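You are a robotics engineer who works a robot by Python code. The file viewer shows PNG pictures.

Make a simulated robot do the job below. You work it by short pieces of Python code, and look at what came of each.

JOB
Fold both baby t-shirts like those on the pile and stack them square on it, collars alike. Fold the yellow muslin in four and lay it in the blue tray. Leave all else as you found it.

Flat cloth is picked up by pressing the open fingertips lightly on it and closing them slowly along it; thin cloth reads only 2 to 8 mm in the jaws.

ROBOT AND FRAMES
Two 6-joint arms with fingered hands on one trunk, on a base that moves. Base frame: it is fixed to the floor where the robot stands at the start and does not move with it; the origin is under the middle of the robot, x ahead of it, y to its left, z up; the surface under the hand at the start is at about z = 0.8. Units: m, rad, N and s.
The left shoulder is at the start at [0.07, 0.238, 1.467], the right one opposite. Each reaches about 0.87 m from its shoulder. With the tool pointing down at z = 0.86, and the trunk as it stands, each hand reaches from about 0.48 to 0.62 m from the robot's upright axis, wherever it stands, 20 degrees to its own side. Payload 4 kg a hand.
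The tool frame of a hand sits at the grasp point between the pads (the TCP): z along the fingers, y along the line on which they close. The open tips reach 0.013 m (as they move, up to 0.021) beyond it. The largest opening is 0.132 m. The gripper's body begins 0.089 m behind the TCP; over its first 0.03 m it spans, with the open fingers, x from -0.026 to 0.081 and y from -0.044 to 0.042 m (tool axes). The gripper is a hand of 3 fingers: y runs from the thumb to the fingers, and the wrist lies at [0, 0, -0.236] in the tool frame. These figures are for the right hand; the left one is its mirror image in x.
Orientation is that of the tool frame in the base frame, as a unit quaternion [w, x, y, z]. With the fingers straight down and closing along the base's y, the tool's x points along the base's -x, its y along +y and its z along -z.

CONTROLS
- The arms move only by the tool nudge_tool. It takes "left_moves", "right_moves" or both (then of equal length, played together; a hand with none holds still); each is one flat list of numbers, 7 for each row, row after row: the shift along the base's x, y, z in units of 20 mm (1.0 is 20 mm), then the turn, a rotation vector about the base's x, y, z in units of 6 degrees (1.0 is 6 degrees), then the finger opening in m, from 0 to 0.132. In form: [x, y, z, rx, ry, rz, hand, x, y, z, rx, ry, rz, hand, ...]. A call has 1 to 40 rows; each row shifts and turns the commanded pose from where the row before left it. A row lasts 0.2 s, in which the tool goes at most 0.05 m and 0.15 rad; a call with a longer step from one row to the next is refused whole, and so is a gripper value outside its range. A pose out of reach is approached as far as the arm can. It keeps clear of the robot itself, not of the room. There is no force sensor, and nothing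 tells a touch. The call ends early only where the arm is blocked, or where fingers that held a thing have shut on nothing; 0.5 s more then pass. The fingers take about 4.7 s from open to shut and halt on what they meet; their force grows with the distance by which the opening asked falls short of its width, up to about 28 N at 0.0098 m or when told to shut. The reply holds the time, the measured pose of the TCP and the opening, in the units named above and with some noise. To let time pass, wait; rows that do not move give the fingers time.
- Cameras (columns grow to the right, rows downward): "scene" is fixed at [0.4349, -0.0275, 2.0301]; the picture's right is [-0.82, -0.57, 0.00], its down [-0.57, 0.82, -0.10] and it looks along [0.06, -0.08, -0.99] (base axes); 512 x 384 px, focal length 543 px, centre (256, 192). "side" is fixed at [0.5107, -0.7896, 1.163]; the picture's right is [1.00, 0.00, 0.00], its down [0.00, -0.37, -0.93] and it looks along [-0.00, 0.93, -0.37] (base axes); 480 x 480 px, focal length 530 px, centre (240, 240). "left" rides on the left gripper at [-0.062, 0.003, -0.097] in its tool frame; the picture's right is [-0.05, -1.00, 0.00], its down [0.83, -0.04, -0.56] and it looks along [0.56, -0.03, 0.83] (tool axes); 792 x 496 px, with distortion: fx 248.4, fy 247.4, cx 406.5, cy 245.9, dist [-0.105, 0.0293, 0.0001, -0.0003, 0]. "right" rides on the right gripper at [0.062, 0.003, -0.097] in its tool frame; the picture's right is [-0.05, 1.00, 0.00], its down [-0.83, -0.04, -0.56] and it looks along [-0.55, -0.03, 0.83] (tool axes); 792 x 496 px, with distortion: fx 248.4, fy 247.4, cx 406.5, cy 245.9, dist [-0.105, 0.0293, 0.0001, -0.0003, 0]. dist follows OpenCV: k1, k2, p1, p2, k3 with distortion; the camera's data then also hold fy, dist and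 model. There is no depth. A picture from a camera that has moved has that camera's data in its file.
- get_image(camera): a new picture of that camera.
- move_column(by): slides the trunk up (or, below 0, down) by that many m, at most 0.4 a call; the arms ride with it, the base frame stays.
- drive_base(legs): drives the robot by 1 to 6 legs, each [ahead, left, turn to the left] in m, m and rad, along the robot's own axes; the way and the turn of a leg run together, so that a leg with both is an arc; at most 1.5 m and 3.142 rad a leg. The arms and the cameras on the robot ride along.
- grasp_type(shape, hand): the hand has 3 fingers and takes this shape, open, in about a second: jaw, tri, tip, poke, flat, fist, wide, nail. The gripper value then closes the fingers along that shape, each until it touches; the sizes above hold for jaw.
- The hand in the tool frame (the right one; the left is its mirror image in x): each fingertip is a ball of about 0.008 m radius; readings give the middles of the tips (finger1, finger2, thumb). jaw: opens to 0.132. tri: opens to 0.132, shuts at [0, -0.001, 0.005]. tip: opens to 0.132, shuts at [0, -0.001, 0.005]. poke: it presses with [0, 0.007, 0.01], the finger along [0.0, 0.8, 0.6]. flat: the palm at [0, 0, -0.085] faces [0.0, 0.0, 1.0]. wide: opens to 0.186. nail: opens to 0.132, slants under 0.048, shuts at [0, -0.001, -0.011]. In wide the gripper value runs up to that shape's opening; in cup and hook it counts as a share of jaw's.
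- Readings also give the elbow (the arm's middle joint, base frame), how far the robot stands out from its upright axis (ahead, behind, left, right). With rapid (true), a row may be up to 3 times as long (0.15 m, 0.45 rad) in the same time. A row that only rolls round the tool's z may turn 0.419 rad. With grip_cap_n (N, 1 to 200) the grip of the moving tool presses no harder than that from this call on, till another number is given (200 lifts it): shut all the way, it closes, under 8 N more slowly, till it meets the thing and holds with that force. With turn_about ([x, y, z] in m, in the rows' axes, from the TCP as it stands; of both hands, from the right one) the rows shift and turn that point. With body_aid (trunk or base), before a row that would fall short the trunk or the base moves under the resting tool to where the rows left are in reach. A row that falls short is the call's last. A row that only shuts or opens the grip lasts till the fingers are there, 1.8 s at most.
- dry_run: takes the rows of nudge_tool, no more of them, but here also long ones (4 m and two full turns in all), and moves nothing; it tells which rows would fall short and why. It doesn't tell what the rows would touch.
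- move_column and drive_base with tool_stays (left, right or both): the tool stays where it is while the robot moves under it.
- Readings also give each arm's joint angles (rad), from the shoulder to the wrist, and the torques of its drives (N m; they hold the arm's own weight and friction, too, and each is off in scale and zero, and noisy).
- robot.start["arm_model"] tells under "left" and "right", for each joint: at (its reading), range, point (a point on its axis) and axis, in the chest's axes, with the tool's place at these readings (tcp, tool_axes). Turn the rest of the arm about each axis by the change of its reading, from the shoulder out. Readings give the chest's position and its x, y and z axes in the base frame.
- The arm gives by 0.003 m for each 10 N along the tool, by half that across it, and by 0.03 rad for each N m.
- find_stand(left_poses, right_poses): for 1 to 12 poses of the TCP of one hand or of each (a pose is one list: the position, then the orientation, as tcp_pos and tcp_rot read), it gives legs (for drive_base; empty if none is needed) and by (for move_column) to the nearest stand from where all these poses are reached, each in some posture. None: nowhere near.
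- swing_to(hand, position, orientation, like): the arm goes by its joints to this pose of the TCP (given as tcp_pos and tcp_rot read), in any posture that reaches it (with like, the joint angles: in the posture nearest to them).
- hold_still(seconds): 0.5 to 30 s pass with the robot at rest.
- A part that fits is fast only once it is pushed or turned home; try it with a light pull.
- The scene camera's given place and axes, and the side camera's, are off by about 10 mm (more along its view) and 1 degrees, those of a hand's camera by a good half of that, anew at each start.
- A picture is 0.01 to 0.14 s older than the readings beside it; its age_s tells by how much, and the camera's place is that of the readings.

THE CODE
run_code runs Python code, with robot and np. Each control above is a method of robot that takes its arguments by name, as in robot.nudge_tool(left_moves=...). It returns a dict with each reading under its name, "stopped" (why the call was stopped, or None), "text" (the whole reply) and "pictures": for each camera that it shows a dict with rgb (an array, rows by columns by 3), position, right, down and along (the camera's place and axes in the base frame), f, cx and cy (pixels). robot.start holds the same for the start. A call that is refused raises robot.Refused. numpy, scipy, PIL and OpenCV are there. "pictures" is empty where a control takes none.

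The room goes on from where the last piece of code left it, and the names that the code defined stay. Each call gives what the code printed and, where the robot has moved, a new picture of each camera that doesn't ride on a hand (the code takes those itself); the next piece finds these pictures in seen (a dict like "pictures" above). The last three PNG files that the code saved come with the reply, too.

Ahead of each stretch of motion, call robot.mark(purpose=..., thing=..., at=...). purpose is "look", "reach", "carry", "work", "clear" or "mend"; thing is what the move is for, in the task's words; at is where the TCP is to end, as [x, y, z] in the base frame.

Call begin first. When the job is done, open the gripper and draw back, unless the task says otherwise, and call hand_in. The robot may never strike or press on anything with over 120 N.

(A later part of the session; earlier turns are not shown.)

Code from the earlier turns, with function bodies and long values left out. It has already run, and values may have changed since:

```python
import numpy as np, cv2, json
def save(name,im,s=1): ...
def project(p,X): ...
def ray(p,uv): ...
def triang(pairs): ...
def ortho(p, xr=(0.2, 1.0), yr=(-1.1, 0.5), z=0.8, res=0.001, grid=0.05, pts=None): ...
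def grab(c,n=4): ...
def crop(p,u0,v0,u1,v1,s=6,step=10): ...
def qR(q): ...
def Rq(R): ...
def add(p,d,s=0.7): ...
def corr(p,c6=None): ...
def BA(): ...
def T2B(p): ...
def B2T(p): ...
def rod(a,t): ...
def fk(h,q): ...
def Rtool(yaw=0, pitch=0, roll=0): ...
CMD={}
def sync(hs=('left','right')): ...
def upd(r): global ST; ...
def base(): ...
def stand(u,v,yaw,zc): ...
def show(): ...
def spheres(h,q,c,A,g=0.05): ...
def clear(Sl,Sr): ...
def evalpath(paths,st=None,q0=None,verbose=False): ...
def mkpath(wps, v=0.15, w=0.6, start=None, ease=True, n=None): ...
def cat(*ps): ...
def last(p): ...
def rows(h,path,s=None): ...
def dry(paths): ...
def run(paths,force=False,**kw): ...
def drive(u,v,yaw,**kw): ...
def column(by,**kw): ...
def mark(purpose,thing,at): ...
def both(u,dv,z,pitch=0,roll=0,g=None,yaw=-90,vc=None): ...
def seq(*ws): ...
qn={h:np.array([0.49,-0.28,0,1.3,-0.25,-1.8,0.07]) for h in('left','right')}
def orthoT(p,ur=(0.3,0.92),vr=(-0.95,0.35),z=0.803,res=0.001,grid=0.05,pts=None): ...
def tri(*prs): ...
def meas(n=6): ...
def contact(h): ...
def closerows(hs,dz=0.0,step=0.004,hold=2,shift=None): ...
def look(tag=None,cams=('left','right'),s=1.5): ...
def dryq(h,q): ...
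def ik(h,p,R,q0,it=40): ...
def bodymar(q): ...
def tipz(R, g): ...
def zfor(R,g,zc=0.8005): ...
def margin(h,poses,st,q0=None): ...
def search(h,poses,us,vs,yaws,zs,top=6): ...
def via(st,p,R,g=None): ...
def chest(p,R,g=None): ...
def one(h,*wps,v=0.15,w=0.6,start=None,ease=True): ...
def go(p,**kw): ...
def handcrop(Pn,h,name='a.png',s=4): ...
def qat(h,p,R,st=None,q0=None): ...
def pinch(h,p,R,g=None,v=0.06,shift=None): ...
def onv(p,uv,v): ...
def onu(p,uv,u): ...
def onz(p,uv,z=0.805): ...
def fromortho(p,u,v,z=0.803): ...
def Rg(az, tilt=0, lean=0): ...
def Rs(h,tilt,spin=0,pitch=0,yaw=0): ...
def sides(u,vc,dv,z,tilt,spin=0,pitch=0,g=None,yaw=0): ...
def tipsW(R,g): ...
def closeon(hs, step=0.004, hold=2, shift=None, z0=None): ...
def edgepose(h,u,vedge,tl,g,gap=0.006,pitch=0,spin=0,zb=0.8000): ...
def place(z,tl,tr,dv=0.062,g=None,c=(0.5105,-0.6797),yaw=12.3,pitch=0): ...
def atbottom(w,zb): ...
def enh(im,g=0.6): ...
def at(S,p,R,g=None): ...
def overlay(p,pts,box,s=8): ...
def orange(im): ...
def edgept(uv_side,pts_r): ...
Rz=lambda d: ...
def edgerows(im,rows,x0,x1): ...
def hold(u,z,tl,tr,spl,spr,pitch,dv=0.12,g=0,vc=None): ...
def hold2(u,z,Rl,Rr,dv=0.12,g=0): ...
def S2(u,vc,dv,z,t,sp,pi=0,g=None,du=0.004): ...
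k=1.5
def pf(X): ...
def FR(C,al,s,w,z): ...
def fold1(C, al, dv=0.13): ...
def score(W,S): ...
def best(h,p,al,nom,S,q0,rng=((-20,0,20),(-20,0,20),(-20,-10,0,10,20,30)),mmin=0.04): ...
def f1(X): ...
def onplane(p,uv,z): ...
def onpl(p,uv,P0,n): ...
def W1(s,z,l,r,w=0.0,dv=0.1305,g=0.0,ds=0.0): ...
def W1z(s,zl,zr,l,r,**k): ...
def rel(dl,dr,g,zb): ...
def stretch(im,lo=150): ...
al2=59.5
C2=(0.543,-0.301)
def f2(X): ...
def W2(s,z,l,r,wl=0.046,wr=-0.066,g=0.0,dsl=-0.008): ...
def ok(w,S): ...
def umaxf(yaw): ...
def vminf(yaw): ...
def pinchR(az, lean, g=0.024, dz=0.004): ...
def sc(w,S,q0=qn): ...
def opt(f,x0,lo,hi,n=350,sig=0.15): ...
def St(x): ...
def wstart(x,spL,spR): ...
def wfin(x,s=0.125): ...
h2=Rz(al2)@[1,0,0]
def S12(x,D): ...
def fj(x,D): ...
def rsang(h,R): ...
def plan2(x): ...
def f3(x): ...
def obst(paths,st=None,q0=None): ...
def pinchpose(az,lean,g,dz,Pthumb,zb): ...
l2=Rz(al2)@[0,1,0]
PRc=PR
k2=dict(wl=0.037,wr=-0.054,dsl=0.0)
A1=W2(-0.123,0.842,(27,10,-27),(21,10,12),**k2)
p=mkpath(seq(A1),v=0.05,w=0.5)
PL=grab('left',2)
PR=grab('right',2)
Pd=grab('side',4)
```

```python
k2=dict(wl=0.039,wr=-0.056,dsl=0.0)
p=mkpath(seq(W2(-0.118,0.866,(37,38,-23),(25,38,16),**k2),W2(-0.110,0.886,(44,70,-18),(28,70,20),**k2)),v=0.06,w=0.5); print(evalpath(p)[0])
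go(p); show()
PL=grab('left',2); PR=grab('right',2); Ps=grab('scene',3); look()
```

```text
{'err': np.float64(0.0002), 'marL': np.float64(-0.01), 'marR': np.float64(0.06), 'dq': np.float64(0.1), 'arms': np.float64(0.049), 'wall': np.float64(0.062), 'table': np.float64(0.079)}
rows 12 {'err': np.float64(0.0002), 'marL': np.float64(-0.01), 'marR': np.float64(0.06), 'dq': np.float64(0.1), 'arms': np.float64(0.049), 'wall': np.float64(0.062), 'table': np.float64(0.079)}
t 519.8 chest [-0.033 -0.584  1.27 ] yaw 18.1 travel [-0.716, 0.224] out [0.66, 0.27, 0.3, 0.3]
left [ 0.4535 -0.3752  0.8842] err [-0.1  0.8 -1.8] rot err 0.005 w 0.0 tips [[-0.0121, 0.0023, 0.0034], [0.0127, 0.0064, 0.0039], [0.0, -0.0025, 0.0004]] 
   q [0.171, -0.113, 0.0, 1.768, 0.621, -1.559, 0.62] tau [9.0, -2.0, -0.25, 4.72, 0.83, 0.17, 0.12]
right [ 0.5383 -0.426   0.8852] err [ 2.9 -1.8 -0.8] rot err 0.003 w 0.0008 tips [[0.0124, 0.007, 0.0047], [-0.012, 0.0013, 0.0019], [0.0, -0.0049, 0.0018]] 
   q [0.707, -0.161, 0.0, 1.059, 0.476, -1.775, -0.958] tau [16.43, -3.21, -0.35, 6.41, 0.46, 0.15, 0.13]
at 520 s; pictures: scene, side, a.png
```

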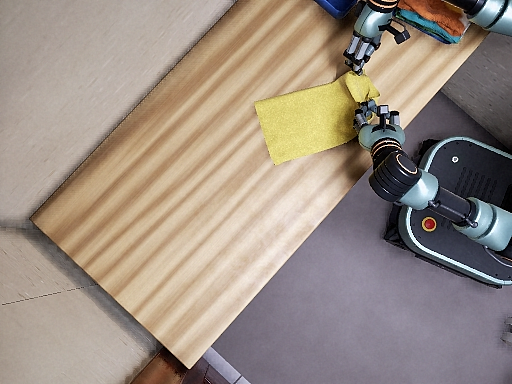

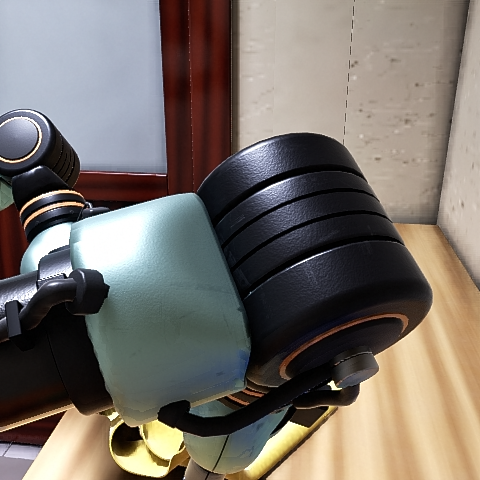

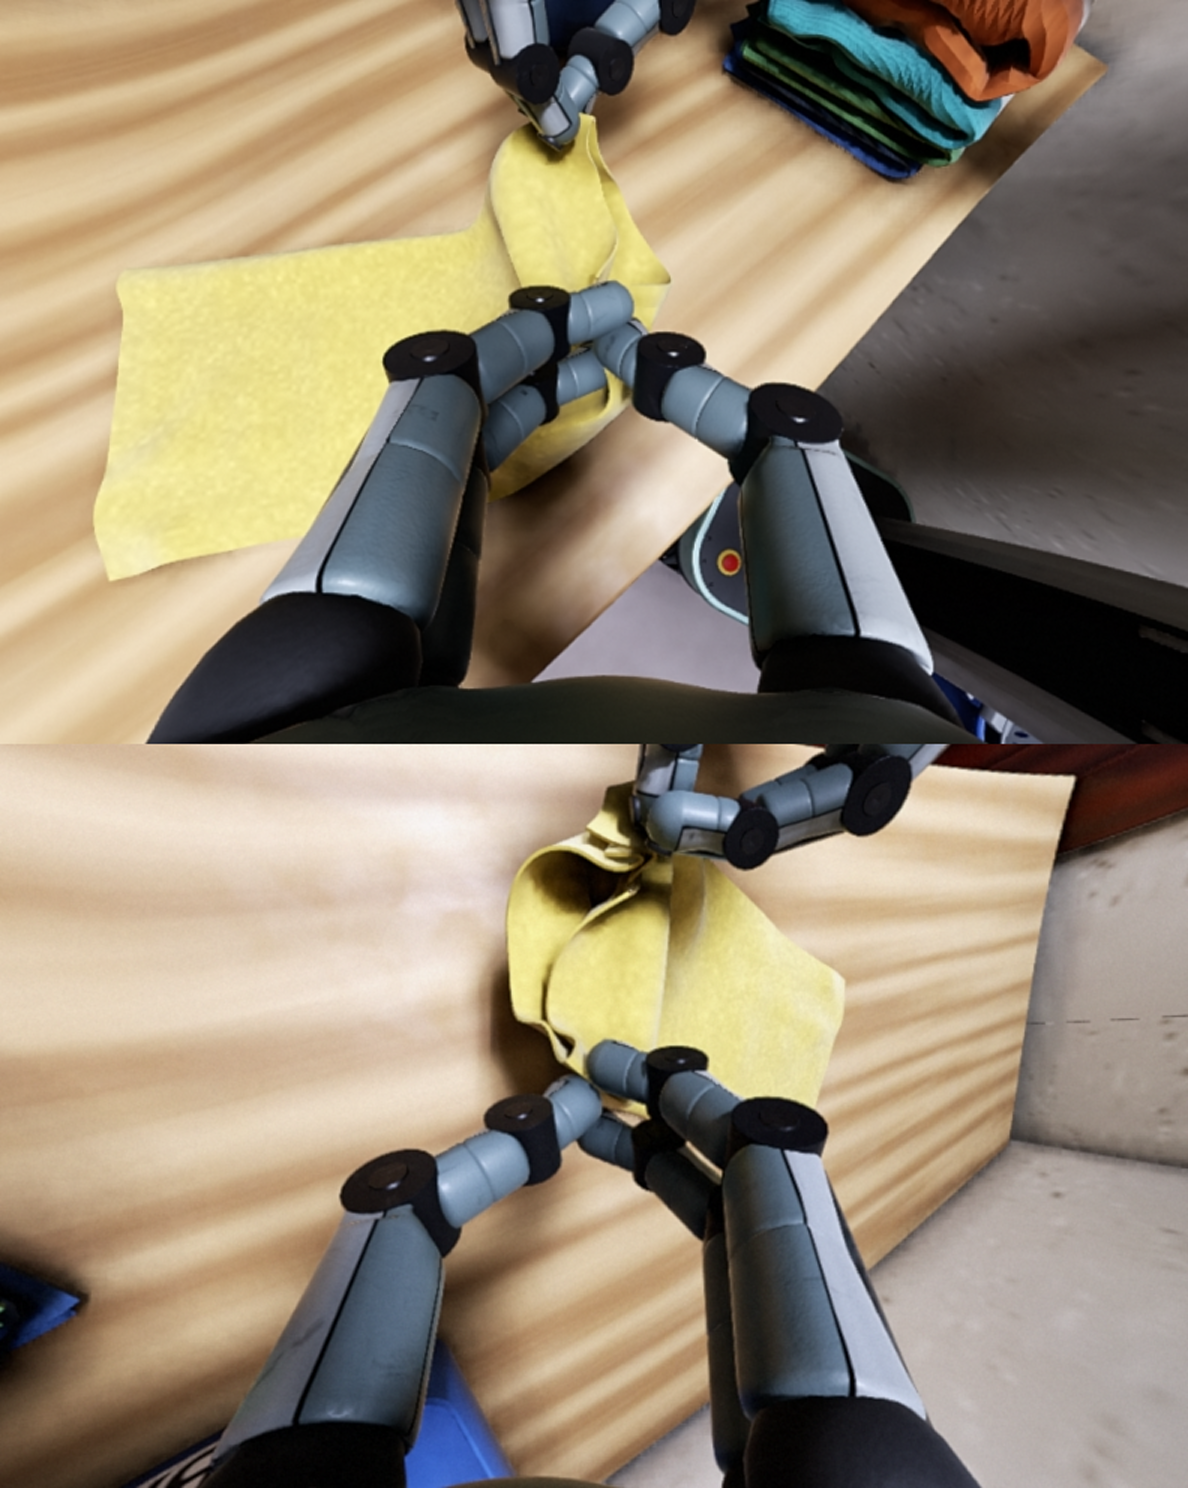

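```python
print('far crease',f2(onz(PL,(120/k,272/k),0.808)),f2(onz(Ps,(254.5,101.5),0.808)))
print('far free',f2(onz(PL,(110/k,580/k),0.804)),f2(onz(Ps,(275,165),0.804)))
print('crease line',[f2(onz(PL,(a/k,b/k),0.808)) for a,b in[(250,255),(400,238),(470,230)]])
print(f2(CMD['left'][0]),f2(CMD['right'][0]))
save('a.png',orthoT(Ps,(0.38,0.72),(-0.50,-0.12),0.805,0.0004,0.02),1); save('b.png',crop(PR,320,0,500,260,4,20),1)
```

```text
far crease [ 0.1202 -0.0664  0.808 ] [ 0.1219 -0.0719  0.808 ]
far free [0.1166 0.083  0.804 ] [0.1217 0.0833 0.804 ]
crease line [array([ 0.0597, -0.067 ,  0.808 ]), array([-0.021 , -0.0626,  0.808 ]), array([-0.0593, -0.0609,  0.808 ])]
[-0.11   0.039  0.886] [-0.11  -0.056  0.886]
at 520 s; pictures: a.png, b.png
```

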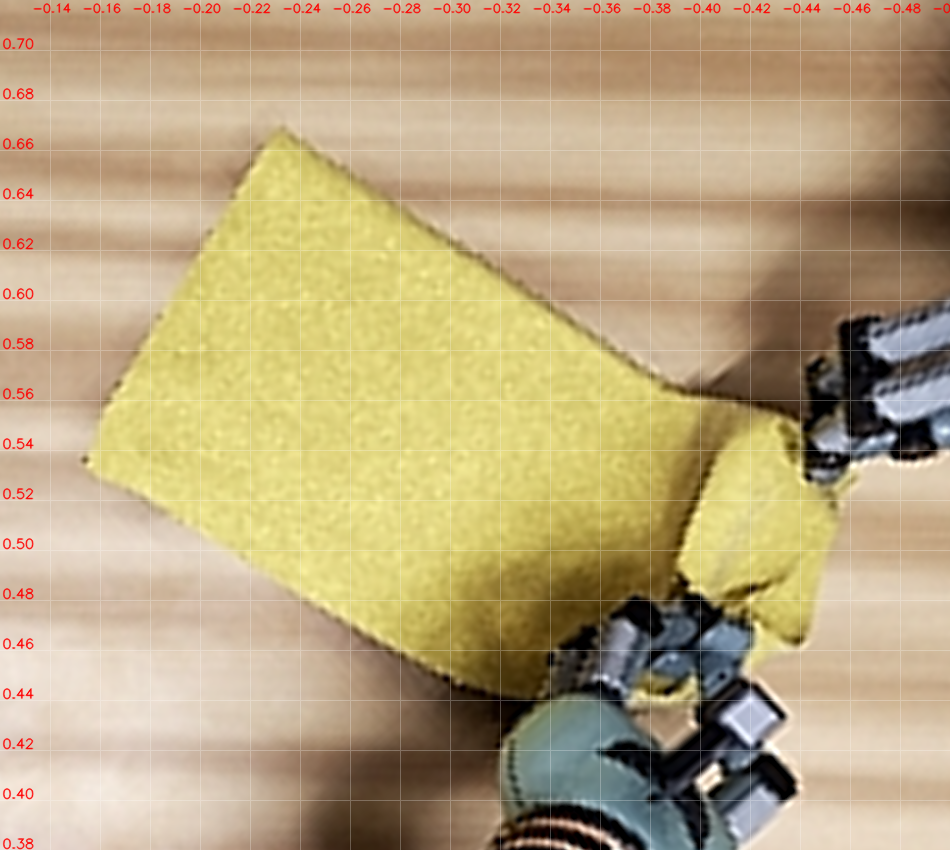

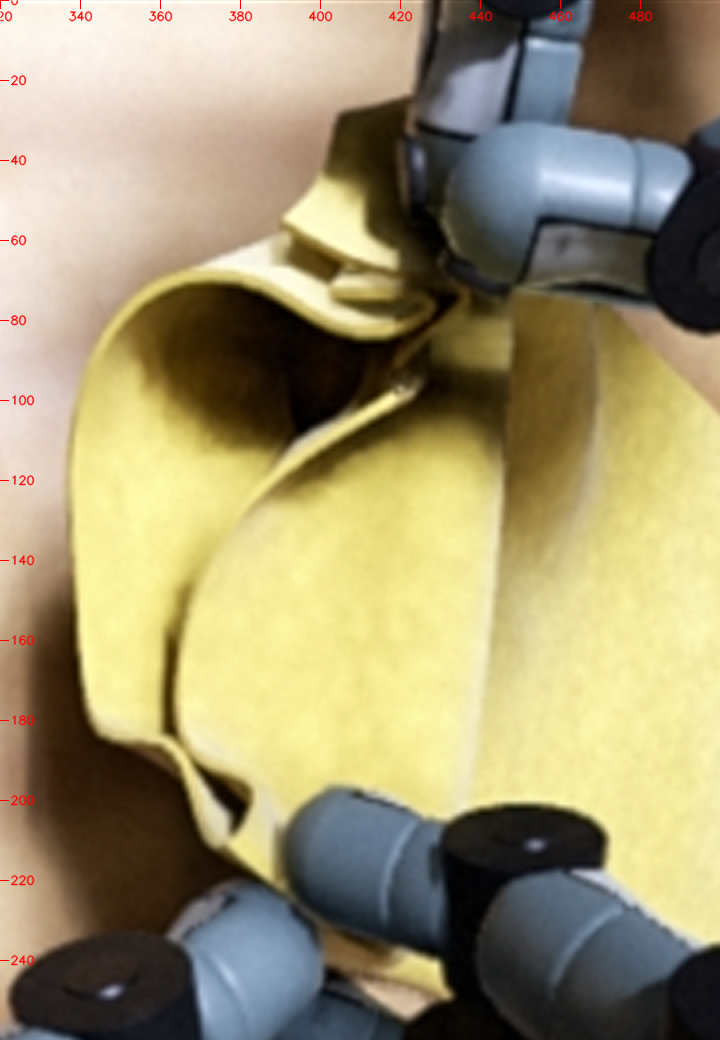

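```python
k2=dict(wl=0.048,wr=-0.060,dsl=0.0)
p=mkpath(seq(W2(-0.108,0.884,(45,100,-18),(28,100,21),**k2)),v=0.06,w=0.6); print(evalpath(p)[0])
D=0.145; c0=base()[0]; ub,vb=c0[0]-0.0032+D*h2[0],c0[1]-0.001+D*h2[1]; SB=stand(ub,vb,18.1,1.27); print(ub,vb)
for tR,pR in[(25,24),(25,28),(23,30)]:
    B=[W2(-0.108+D,0.884,(45,100,-18),(28,100,21),**k2),W2(0.07,0.858,(44,150,-6),(tR+1,150,pR),**k2),W2(0.103,0.83,(42,190,3),(tR,190,pR),**k2)]
    r,q=evalpath(seq(*B),SB,qn); print(tR,pR,{k_:float(v) for k_,v in r.items()},np.round(q['right'],2))
go(p)
r=drive(ub,vb,18.1); print(r['stopped']); show()
PL=grab('left',2); PR=grab('right',2); Ps=grab('scene',3); look(); print(f2(CMD['left'][0]),f2(CMD['right'][0]))
```

```text
{'err': np.float64(0.0001), 'marL': np.float64(-0.0), 'marR': np.float64(0.12), 'dq': np.float64(0.1), 'arms': np.float64(0.05), 'wall': np.float64(0.062), 'table': np.float64(0.1)}
0.03769583792235285 -0.45967056701552594
25 24 {'err': 0.0002, 'marL': 0.01, 'marR': 0.12, 'dq': 0.8, 'arms': 0.068, 'wall': 0.13, 'table': 0.061} [ 1.05 -0.19  0.    0.24  0.52 -1.24  0.93]
25 28 {'err': 0.0, 'marL': 0.01, 'marR': 0.11, 'dq': 0.77, 'arms': 0.068, 'wall': 0.136, 'table': 0.061} [ 0.89 -0.19  0.    0.51  0.53 -1.31  0.94]
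23 30 {'err': 0.0001, 'marL': 0.01, 'marR': 0.09, 'dq': 0.77, 'arms': 0.068, 'wall': 0.144, 'table': 0.061} [ 0.81 -0.19  0.    0.66  0.5  -1.32  0.96]
rows 6 {'err': np.float64(0.0001), 'marL': np.float64(-0.0), 'marR': np.float64(0.12), 'dq': np.float64(0.1), 'arms': np.float64(0.05), 'wall': np.float64(0.062), 'table': np.float64(0.1)}
None
t 523.3 chest [ 0.041 -0.459  1.27 ] yaw 18.0 travel [-0.716, 0.224] out [0.66, 0.26, 0.3, 0.3]
left [ 0.521  -0.2458  0.882 ] err [0. 0. 0.] rot err 0.000 w 0.0 tips [[-0.0121, 0.0023, 0.0034], [0.0127, 0.0064, 0.0039], [0.0, -0.0025, 0.0004]] 
   q [0.147, -0.084, 0.0, 1.787, 0.66, -1.538, 1.14] tau [8.04, -2.45, -0.24, 4.75, 0.6, 0.11, 0.04]
right [ 0.6171 -0.303   0.8833] err [0. 0. 0.] rot err 0.000 w 0.0008 tips [[0.0124, 0.007, 0.0047], [-0.012, 0.0013, 0.0019], [0.0, -0.0049, 0.0018]] 
   q [0.71, -0.15, 0.0, 1.045, 0.496, -1.754, -0.447] tau [16.04, -3.26, -0.22, 6.22, 0.44, 0.02, 0.13]
[0.0364 0.047  0.882 ] [ 0.0359 -0.0649  0.8833]
at 524 s; pictures: scene, side, a.png
```

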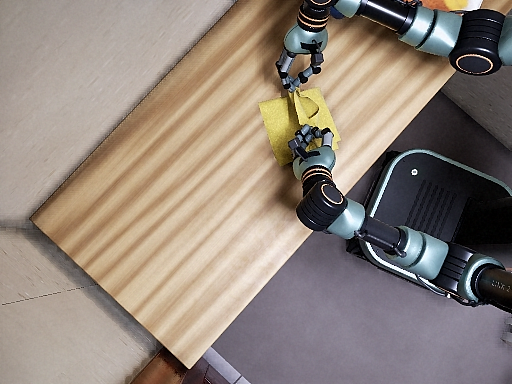

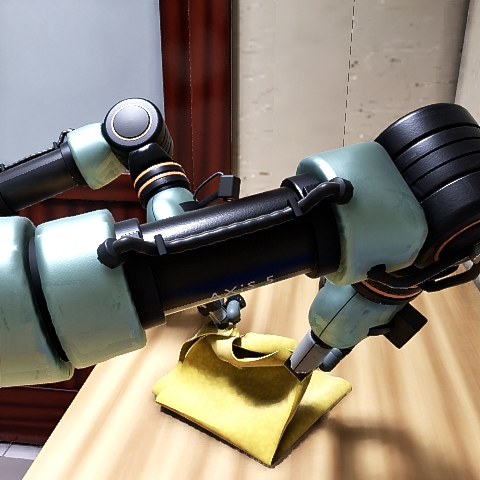

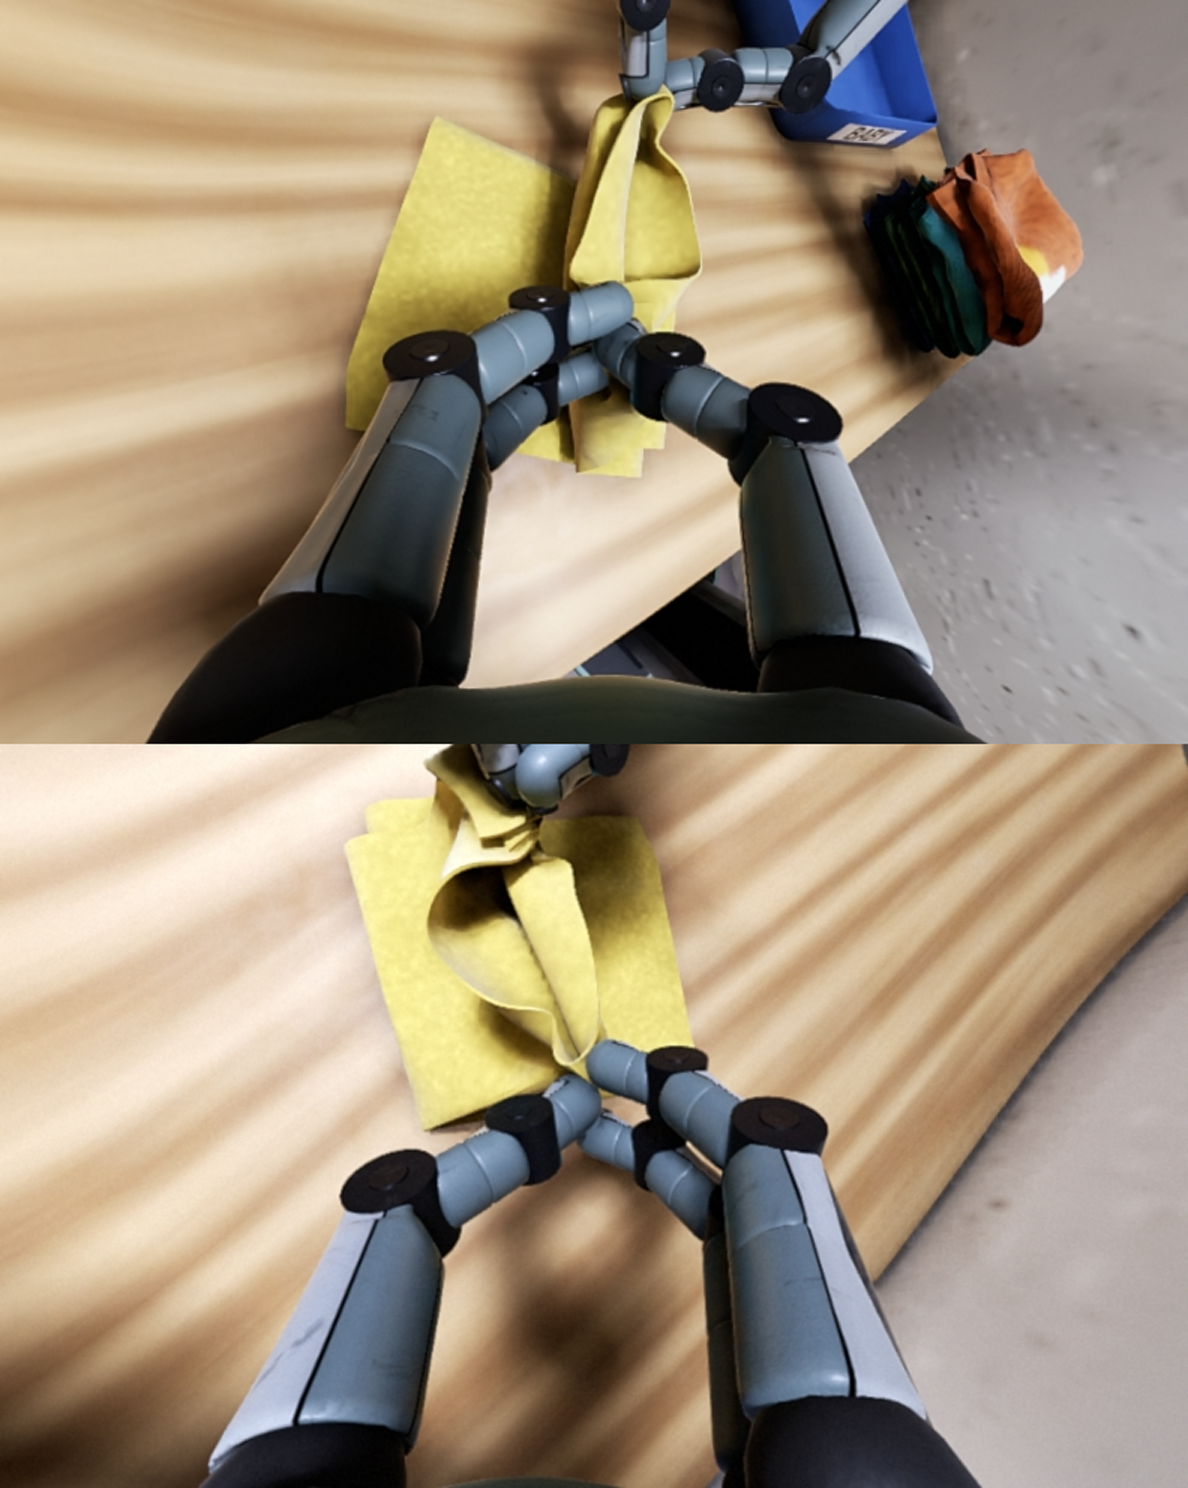

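```python
Pd=grab('side',3)
print('far crease',f2(onz(PL,(437/k,117/k),0.808)),f2(onz(Ps,(258.5,102.5),0.808)))
print('far free',f2(onz(PR,(637/k,(817-744)/k),0.804)),f2(onz(PL,(346/k,428/k),0.804)),f2(onz(Ps,(279.5,167),0.804)))
print('crease2 R',f2(onz(PR,(425/k,(1130-744)/k),0.808)),f2(onz(Pd,(272,466),0.806)))
print('crease2 L',f2(onz(PR,(345/k,(846-744)/k),0.812)),f2(onz(PR,(365/k,(808-744)/k),0.81)),f2(onz(PL,(640/k,477/k),0.81)))
save('a.png',crop(Pd,140,290,370,480,5,10),1); save('b.png',orthoT(Ps,(0.40,0.72),(-0.46,-0.12),0.805,0.0004,0.02),1)
```

```text
far crease [ 0.1131 -0.0619  0.808 ] [ 0.1139 -0.0668  0.808 ]
far free [0.1107 0.0862 0.804 ] [0.11   0.0893 0.804 ] [0.1132 0.0907 0.804 ]
crease2 R [-0.0307 -0.0622  0.808 ] [-0.0337 -0.0656  0.806 ]
crease2 L [-0.0379  0.0734  0.812 ] [-0.0266  0.0922  0.81  ] [-0.0279  0.0911  0.81  ]
at 524 s; pictures: a.png, b.png
```

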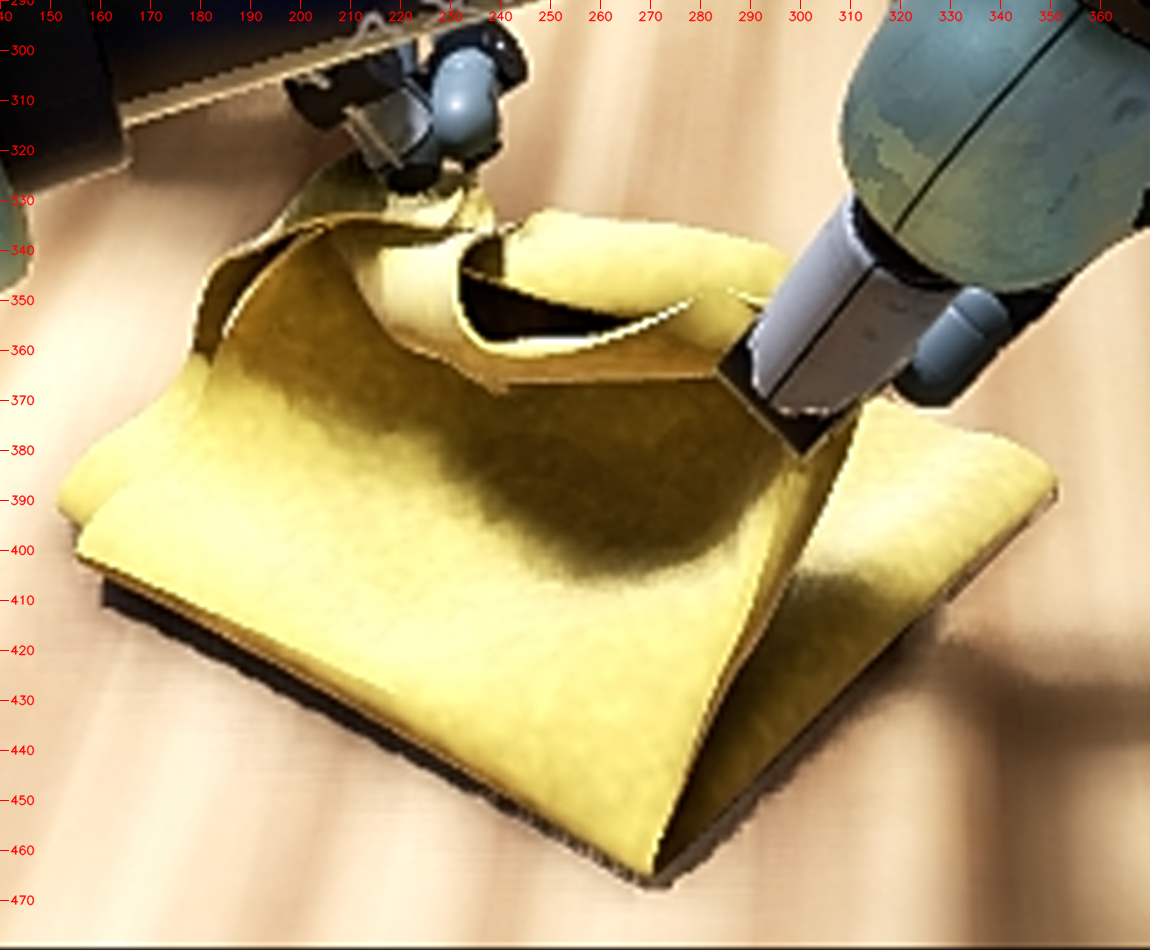

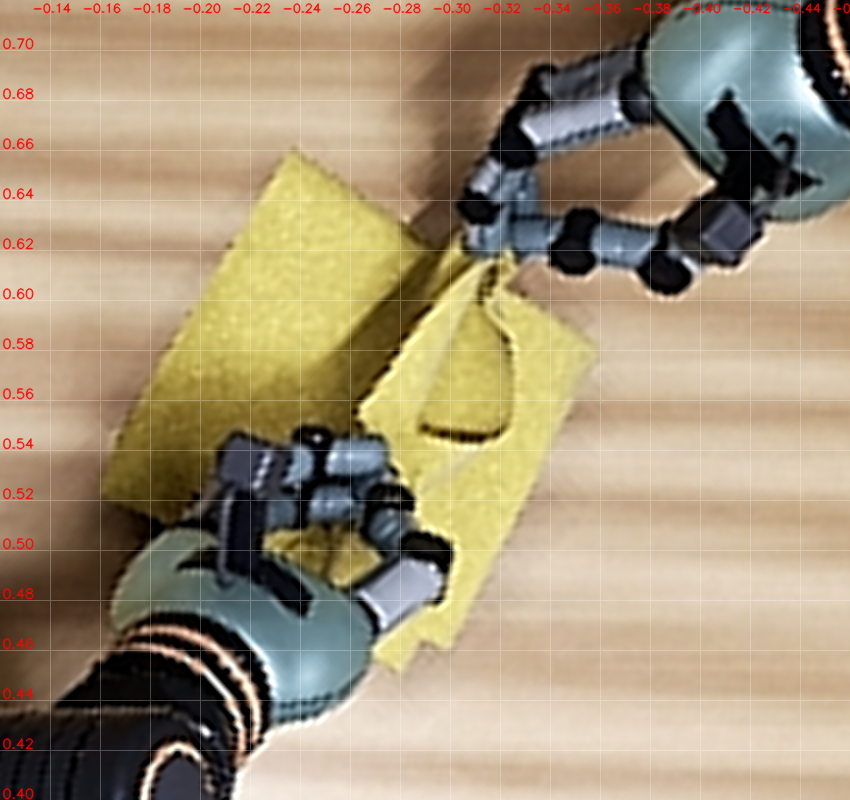

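```python
k2=dict(wl=0.055,wr=-0.056,dsl=0.0)
B=[W2(0.060,0.868,(45,140,-10),(27,140,23),**k2),W2(0.080,0.851,(44,172,-2),(27,172,24),**k2),W2(0.090,0.838,(43,196,3),(27,196,24),**k2)]
p=mkpath(seq(*B),v=0.06,w=0.55); print(evalpath(p)[0]); go(p); show()
PL=grab('left',2); PR=grab('right',2); Ps=grab('scene',3); Pd=grab('side',3); look()
save('b.png',orthoT(Ps,(0.40,0.72),(-0.46,-0.12),0.815,0.0004,0.02),1); save('c.png',crop(Pd,140,290,370,480,5,10),1)
```

```text
{'err': np.float64(0.0002), 'marL': np.float64(-0.0), 'marR': np.float64(0.11), 'dq': np.float64(0.11), 'arms': np.float64(0.072), 'wall': np.float64(0.132), 'table': np.float64(0.068)}
rows 16 {'err': np.float64(0.0002), 'marL': np.float64(-0.0), 'marR': np.float64(0.11), 'dq': np.float64(0.11), 'arms': np.float64(0.072), 'wall': np.float64(0.132), 'table': np.float64(0.068)}
t 527.7 chest [ 0.041 -0.459  1.27 ] yaw 18.0 travel [-0.716, 0.224] out [0.72, 0.26, 0.3, 0.3]
left [ 0.5414 -0.1954  0.8378] err [ 0.1  0.1 -0.2] rot err 0.004 w 0.0 tips [[-0.0121, 0.0023, 0.0034], [0.0116, 0.0052, 0.0043], [0.0, -0.0019, 0.0014]] 
   q [0.106, -0.093, 0.0, 1.74, 0.436, -1.312, 2.541] tau [8.48, -2.93, -0.43, 4.69, 0.53, 0.26, 0.01]
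right [ 0.6374 -0.2518  0.8382] err [0.4 0.1 0.2] rot err 0.006 w 0.0 tips [[0.0124, 0.007, 0.0047], [-0.012, 0.0013, 0.0019], [-0.0002, -0.0058, 0.0028]] 
   q [0.888, -0.19, 0.0, 0.569, 0.504, -1.421, 1.094] tau [17.7, -3.57, -0.17, 5.88, 0.62, 0.01, 0.02]
at 528 s; pictures: scene, side, a.png, b.png, c.png
```

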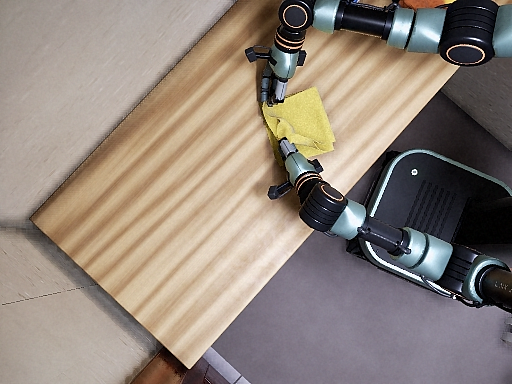

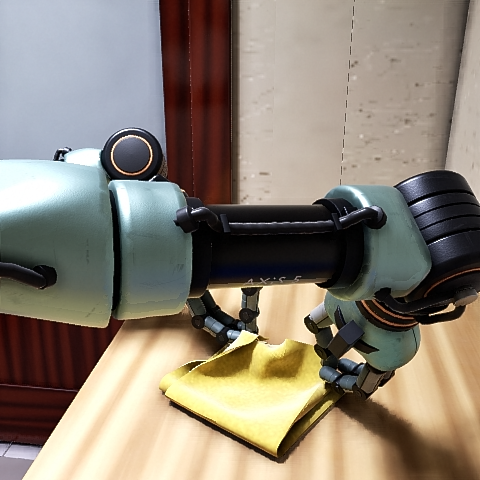

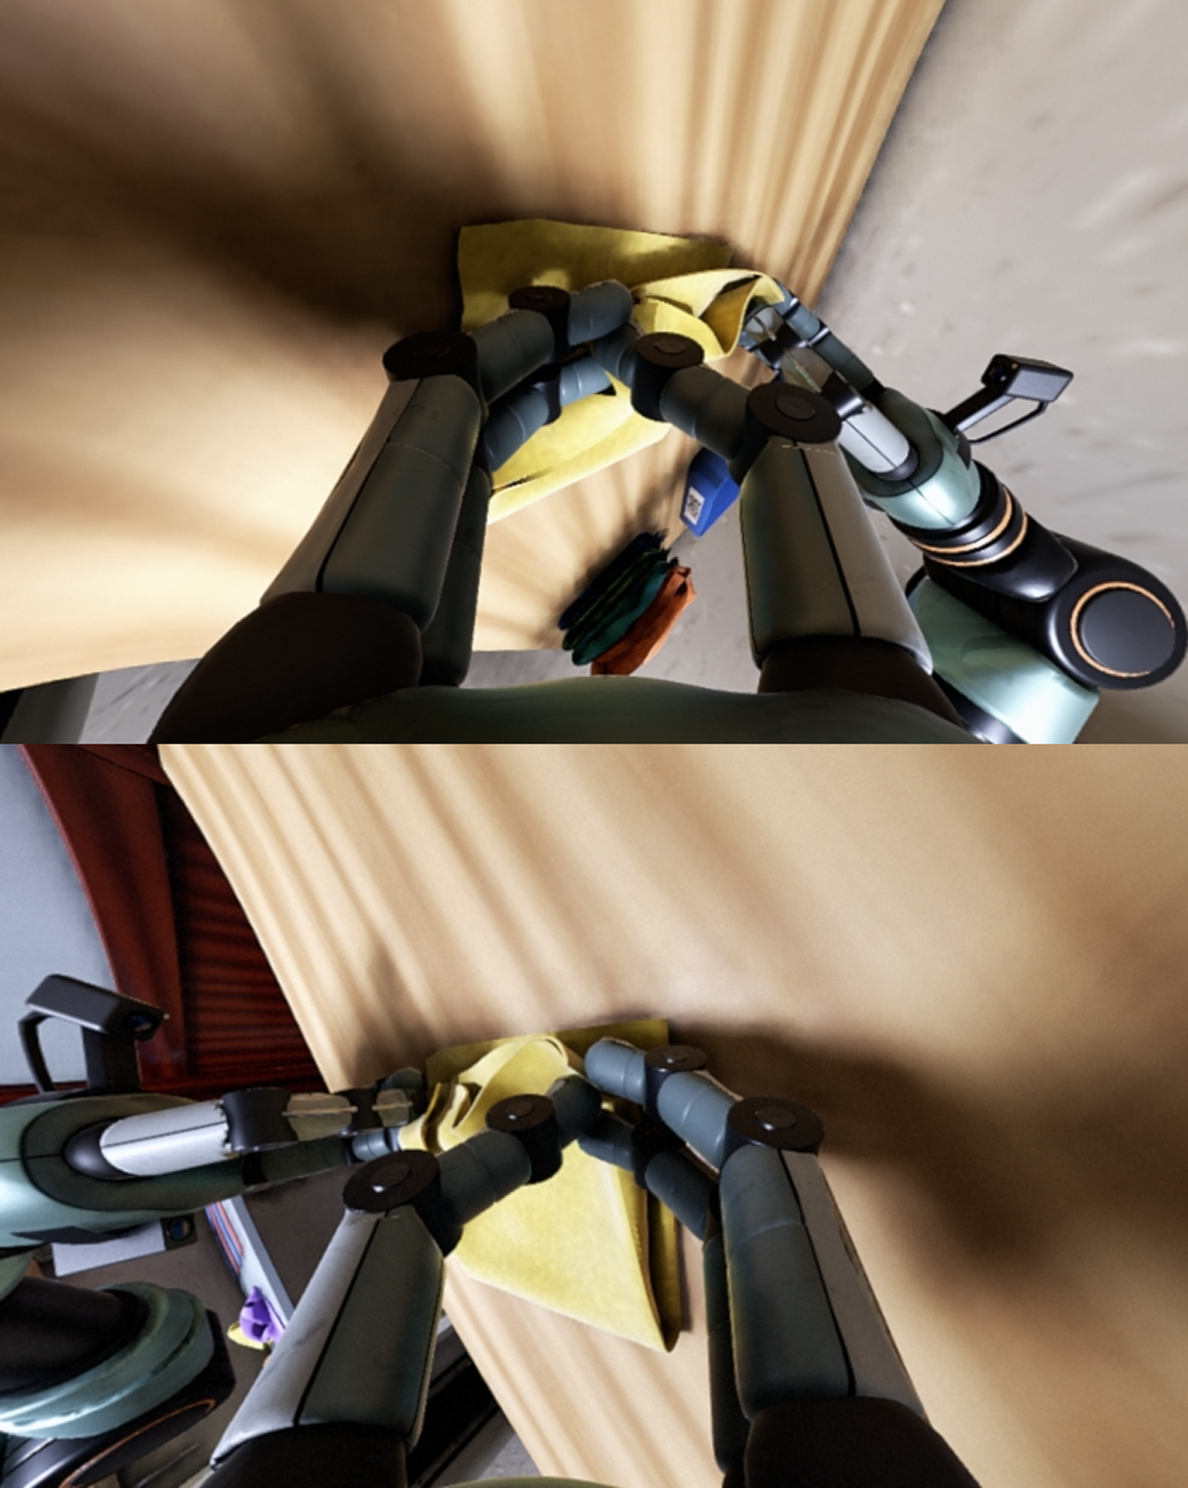

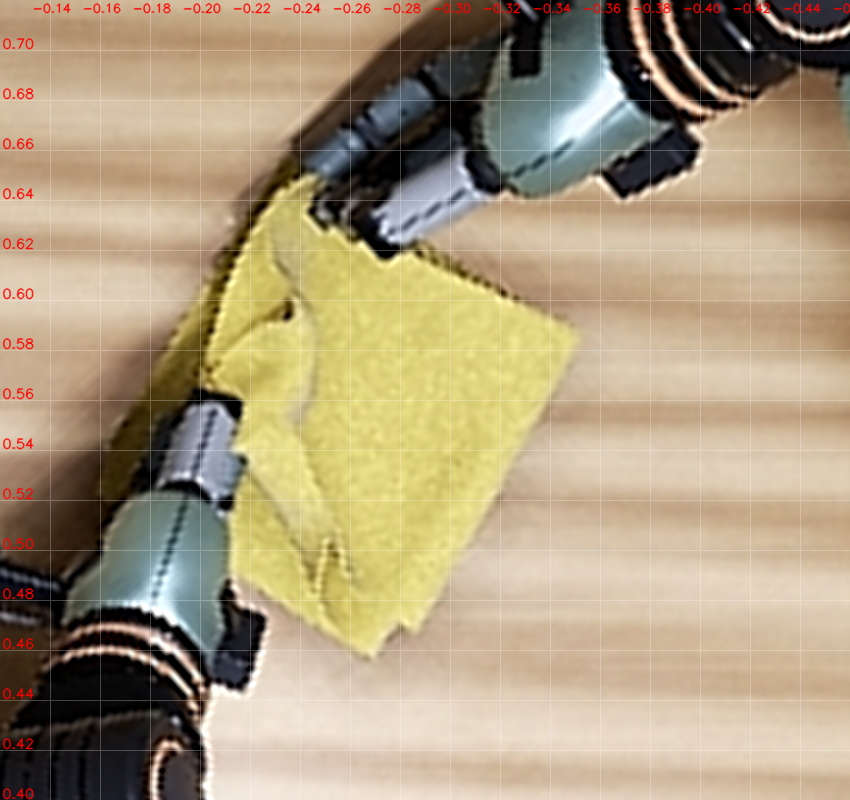

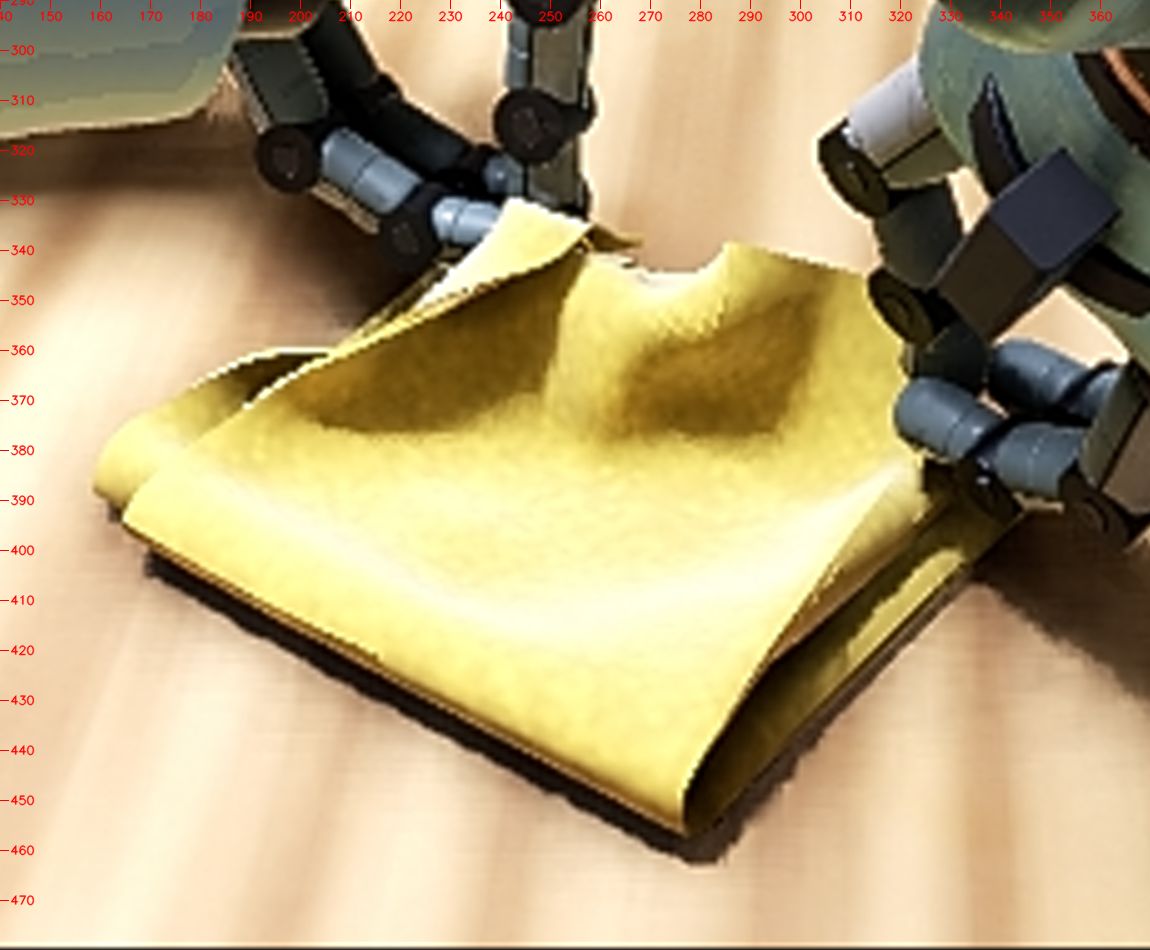

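```python
a=W2(0.094,0.8305,(43,196,3),(27,196,24),**k2)
go(mkpath(seq(a),v=0.04))
def rel2(dw,ds,g,zb,sp=194): return atbottom(W2(0.094+ds,0.83,(42,sp,3),(27,sp,25),wl=0.055+dw,wr=-0.056-dw,dsl=0.0,g=g),zb)
W=[rel2(0.005,0.001,0.016,0.812),rel2(0.02,0.002,0.024,0.811),rel2(0.036,0.0,0.026,0.816),rel2(0.040,-0.012,0.026,0.845)]
p=mkpath(seq(*W),v=0.05); print(evalpath(p)[0])
mark('clear','yellow muslin: let go after the second fold',W[-1]['left'][0])
go(p); show()
PL=grab('left',2); PR=grab('right',2); Ps=grab('scene',3); Pd=grab('side',3); look()
save('b.png',orthoT(Ps,(0.40,0.72),(-0.46,-0.12),0.812,0.0004,0.02),1); save('c.png',crop(Pd,140,290,370,480,5,10),1)
```

```text
rows 3 {'err': np.float64(0.0001), 'marL': np.float64(0.0), 'marR': np.float64(0.13), 'dq': np.float64(0.07), 'arms': np.float64(0.075), 'wall': np.float64(0.13), 'table': np.float64(0.06)}
{'err': np.float64(1.1746), 'marL': np.float64(0.01), 'marR': np.float64(0.0), 'dq': np.float64(3.92), 'arms': np.float64(0.071), 'wall': np.float64(0.103), 'table': np.float64(0.061)}
right hand would fall short: row 6 (row 6: the arm is stretched; short by 0.01 m and 0.0 rad; another posture of the arm reaches the last pose; with body_aid the robot looks for a place from which the rows are in reach)
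left fingertips at the last pose, as now bent (base frame): [[0.483, -0.23, 0.867], [0.471, -0.251, 0.867], [0.48, -0.241, 0.872]]
right fingertips at the last pose, as now bent (base frame): [[0.643, -0.349, 0.867], [0.622, -0.363, 0.865], [0.626, -0.351, 0.871]]
Traceback (most recent call last):
  File "code215", line 7, in <module>
    go(p); show()
    ~~^^^
  File "code27", line 5, in go
    if not t.startswith('every'): print(t); raise RuntimeError('dry')
                                            ^^^^^^^^^^^^^^^^^^^^^^^^^
RuntimeError: dry
at 529 s; pictures: scene, side
```

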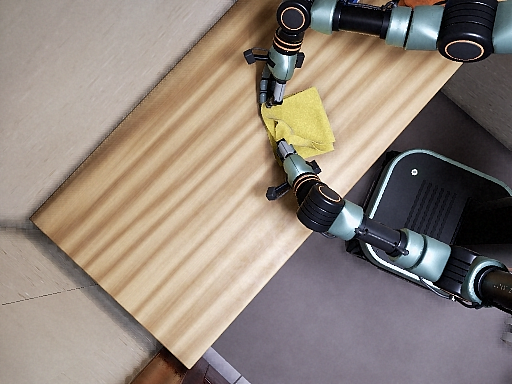

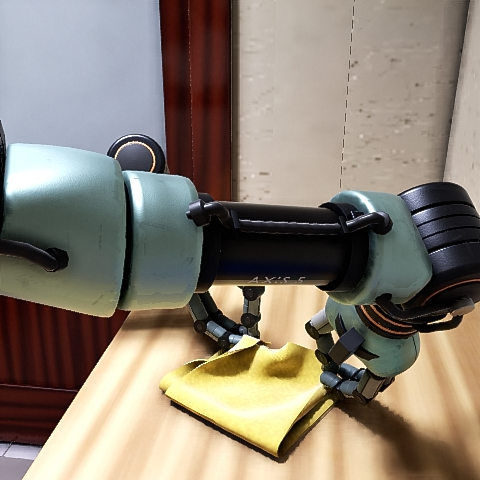

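```python
def rel2(dw,ds,g,zb,tR,pR,sp=194): return atbottom(W2(0.094+ds,0.83,(42,sp,3),(tR,sp,pR),wl=0.055+dw,wr=-0.056-dw,dsl=0.0,g=g),zb)
W=[rel2(0.005,0.001,0.016,0.812,26,25),rel2(0.02,0.002,0.024,0.811,22,26),rel2(0.036,0.0,0.026,0.816,18,27),rel2(0.040,-0.012,0.026,0.845,17,27)]
p=mkpath(seq(*W),v=0.05); print(evalpath(p)[0])
go(p); show()
PL=grab('left',2); PR=grab('right',2); Ps=grab('scene',3); Pd=grab('side',3); look()
save('b.png',orthoT(Ps,(0.40,0.72),(-0.46,-0.12),0.812,0.0004,0.02),1); save('c.png',crop(Pd,140,290,370,480,5,10),1)
```

```text
{'err': np.float64(0.0002), 'marL': np.float64(0.01), 'marR': np.float64(0.11), 'dq': np.float64(0.08), 'arms': np.float64(0.071), 'wall': np.float64(0.131), 'table': np.float64(0.061)}
rows 11 {'err': np.float64(0.0002), 'marL': np.float64(0.01), 'marR': np.float64(0.11), 'dq': np.float64(0.08), 'arms': np.float64(0.071), 'wall': np.float64(0.131), 'table': np.float64(0.061)}
t 531.6 chest [ 0.041 -0.459  1.27 ] yaw 18.0 travel [-0.716, 0.224] out [0.72, 0.26, 0.29, 0.3]
left [ 0.5026 -0.182   0.8719] err [-0.2  0.2 -0. ] rot err 0.005 w 0.0246 tips [[-0.0121, 0.0211, 0.0052], [0.0119, 0.0209, 0.0045], [0.0002, -0.0218, 0.0044]] 
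   q [0.042, -0.019, 0.0, 1.937, 0.483, -1.435, 2.585] tau [7.05, -0.83, -0.18, 4.62, 0.51, 0.31, 0.0]
right [ 0.6668 -0.2797  0.8696] err [-0.5 -0.6  0.2] rot err 0.006 w 0.0273 tips [[0.0125, 0.0212, 0.0046], [-0.0121, 0.0207, 0.0046], [0.0003, -0.0212, 0.0032]] 
   q [0.747, -0.18, 0.0, 0.953, 0.382, -1.503, 1.136] tau [17.13, -2.75, -0.37, 6.1, 0.55, 0.17, 0.03]
at 532 s; pictures: scene, side, a.png, b.png, c.png
```

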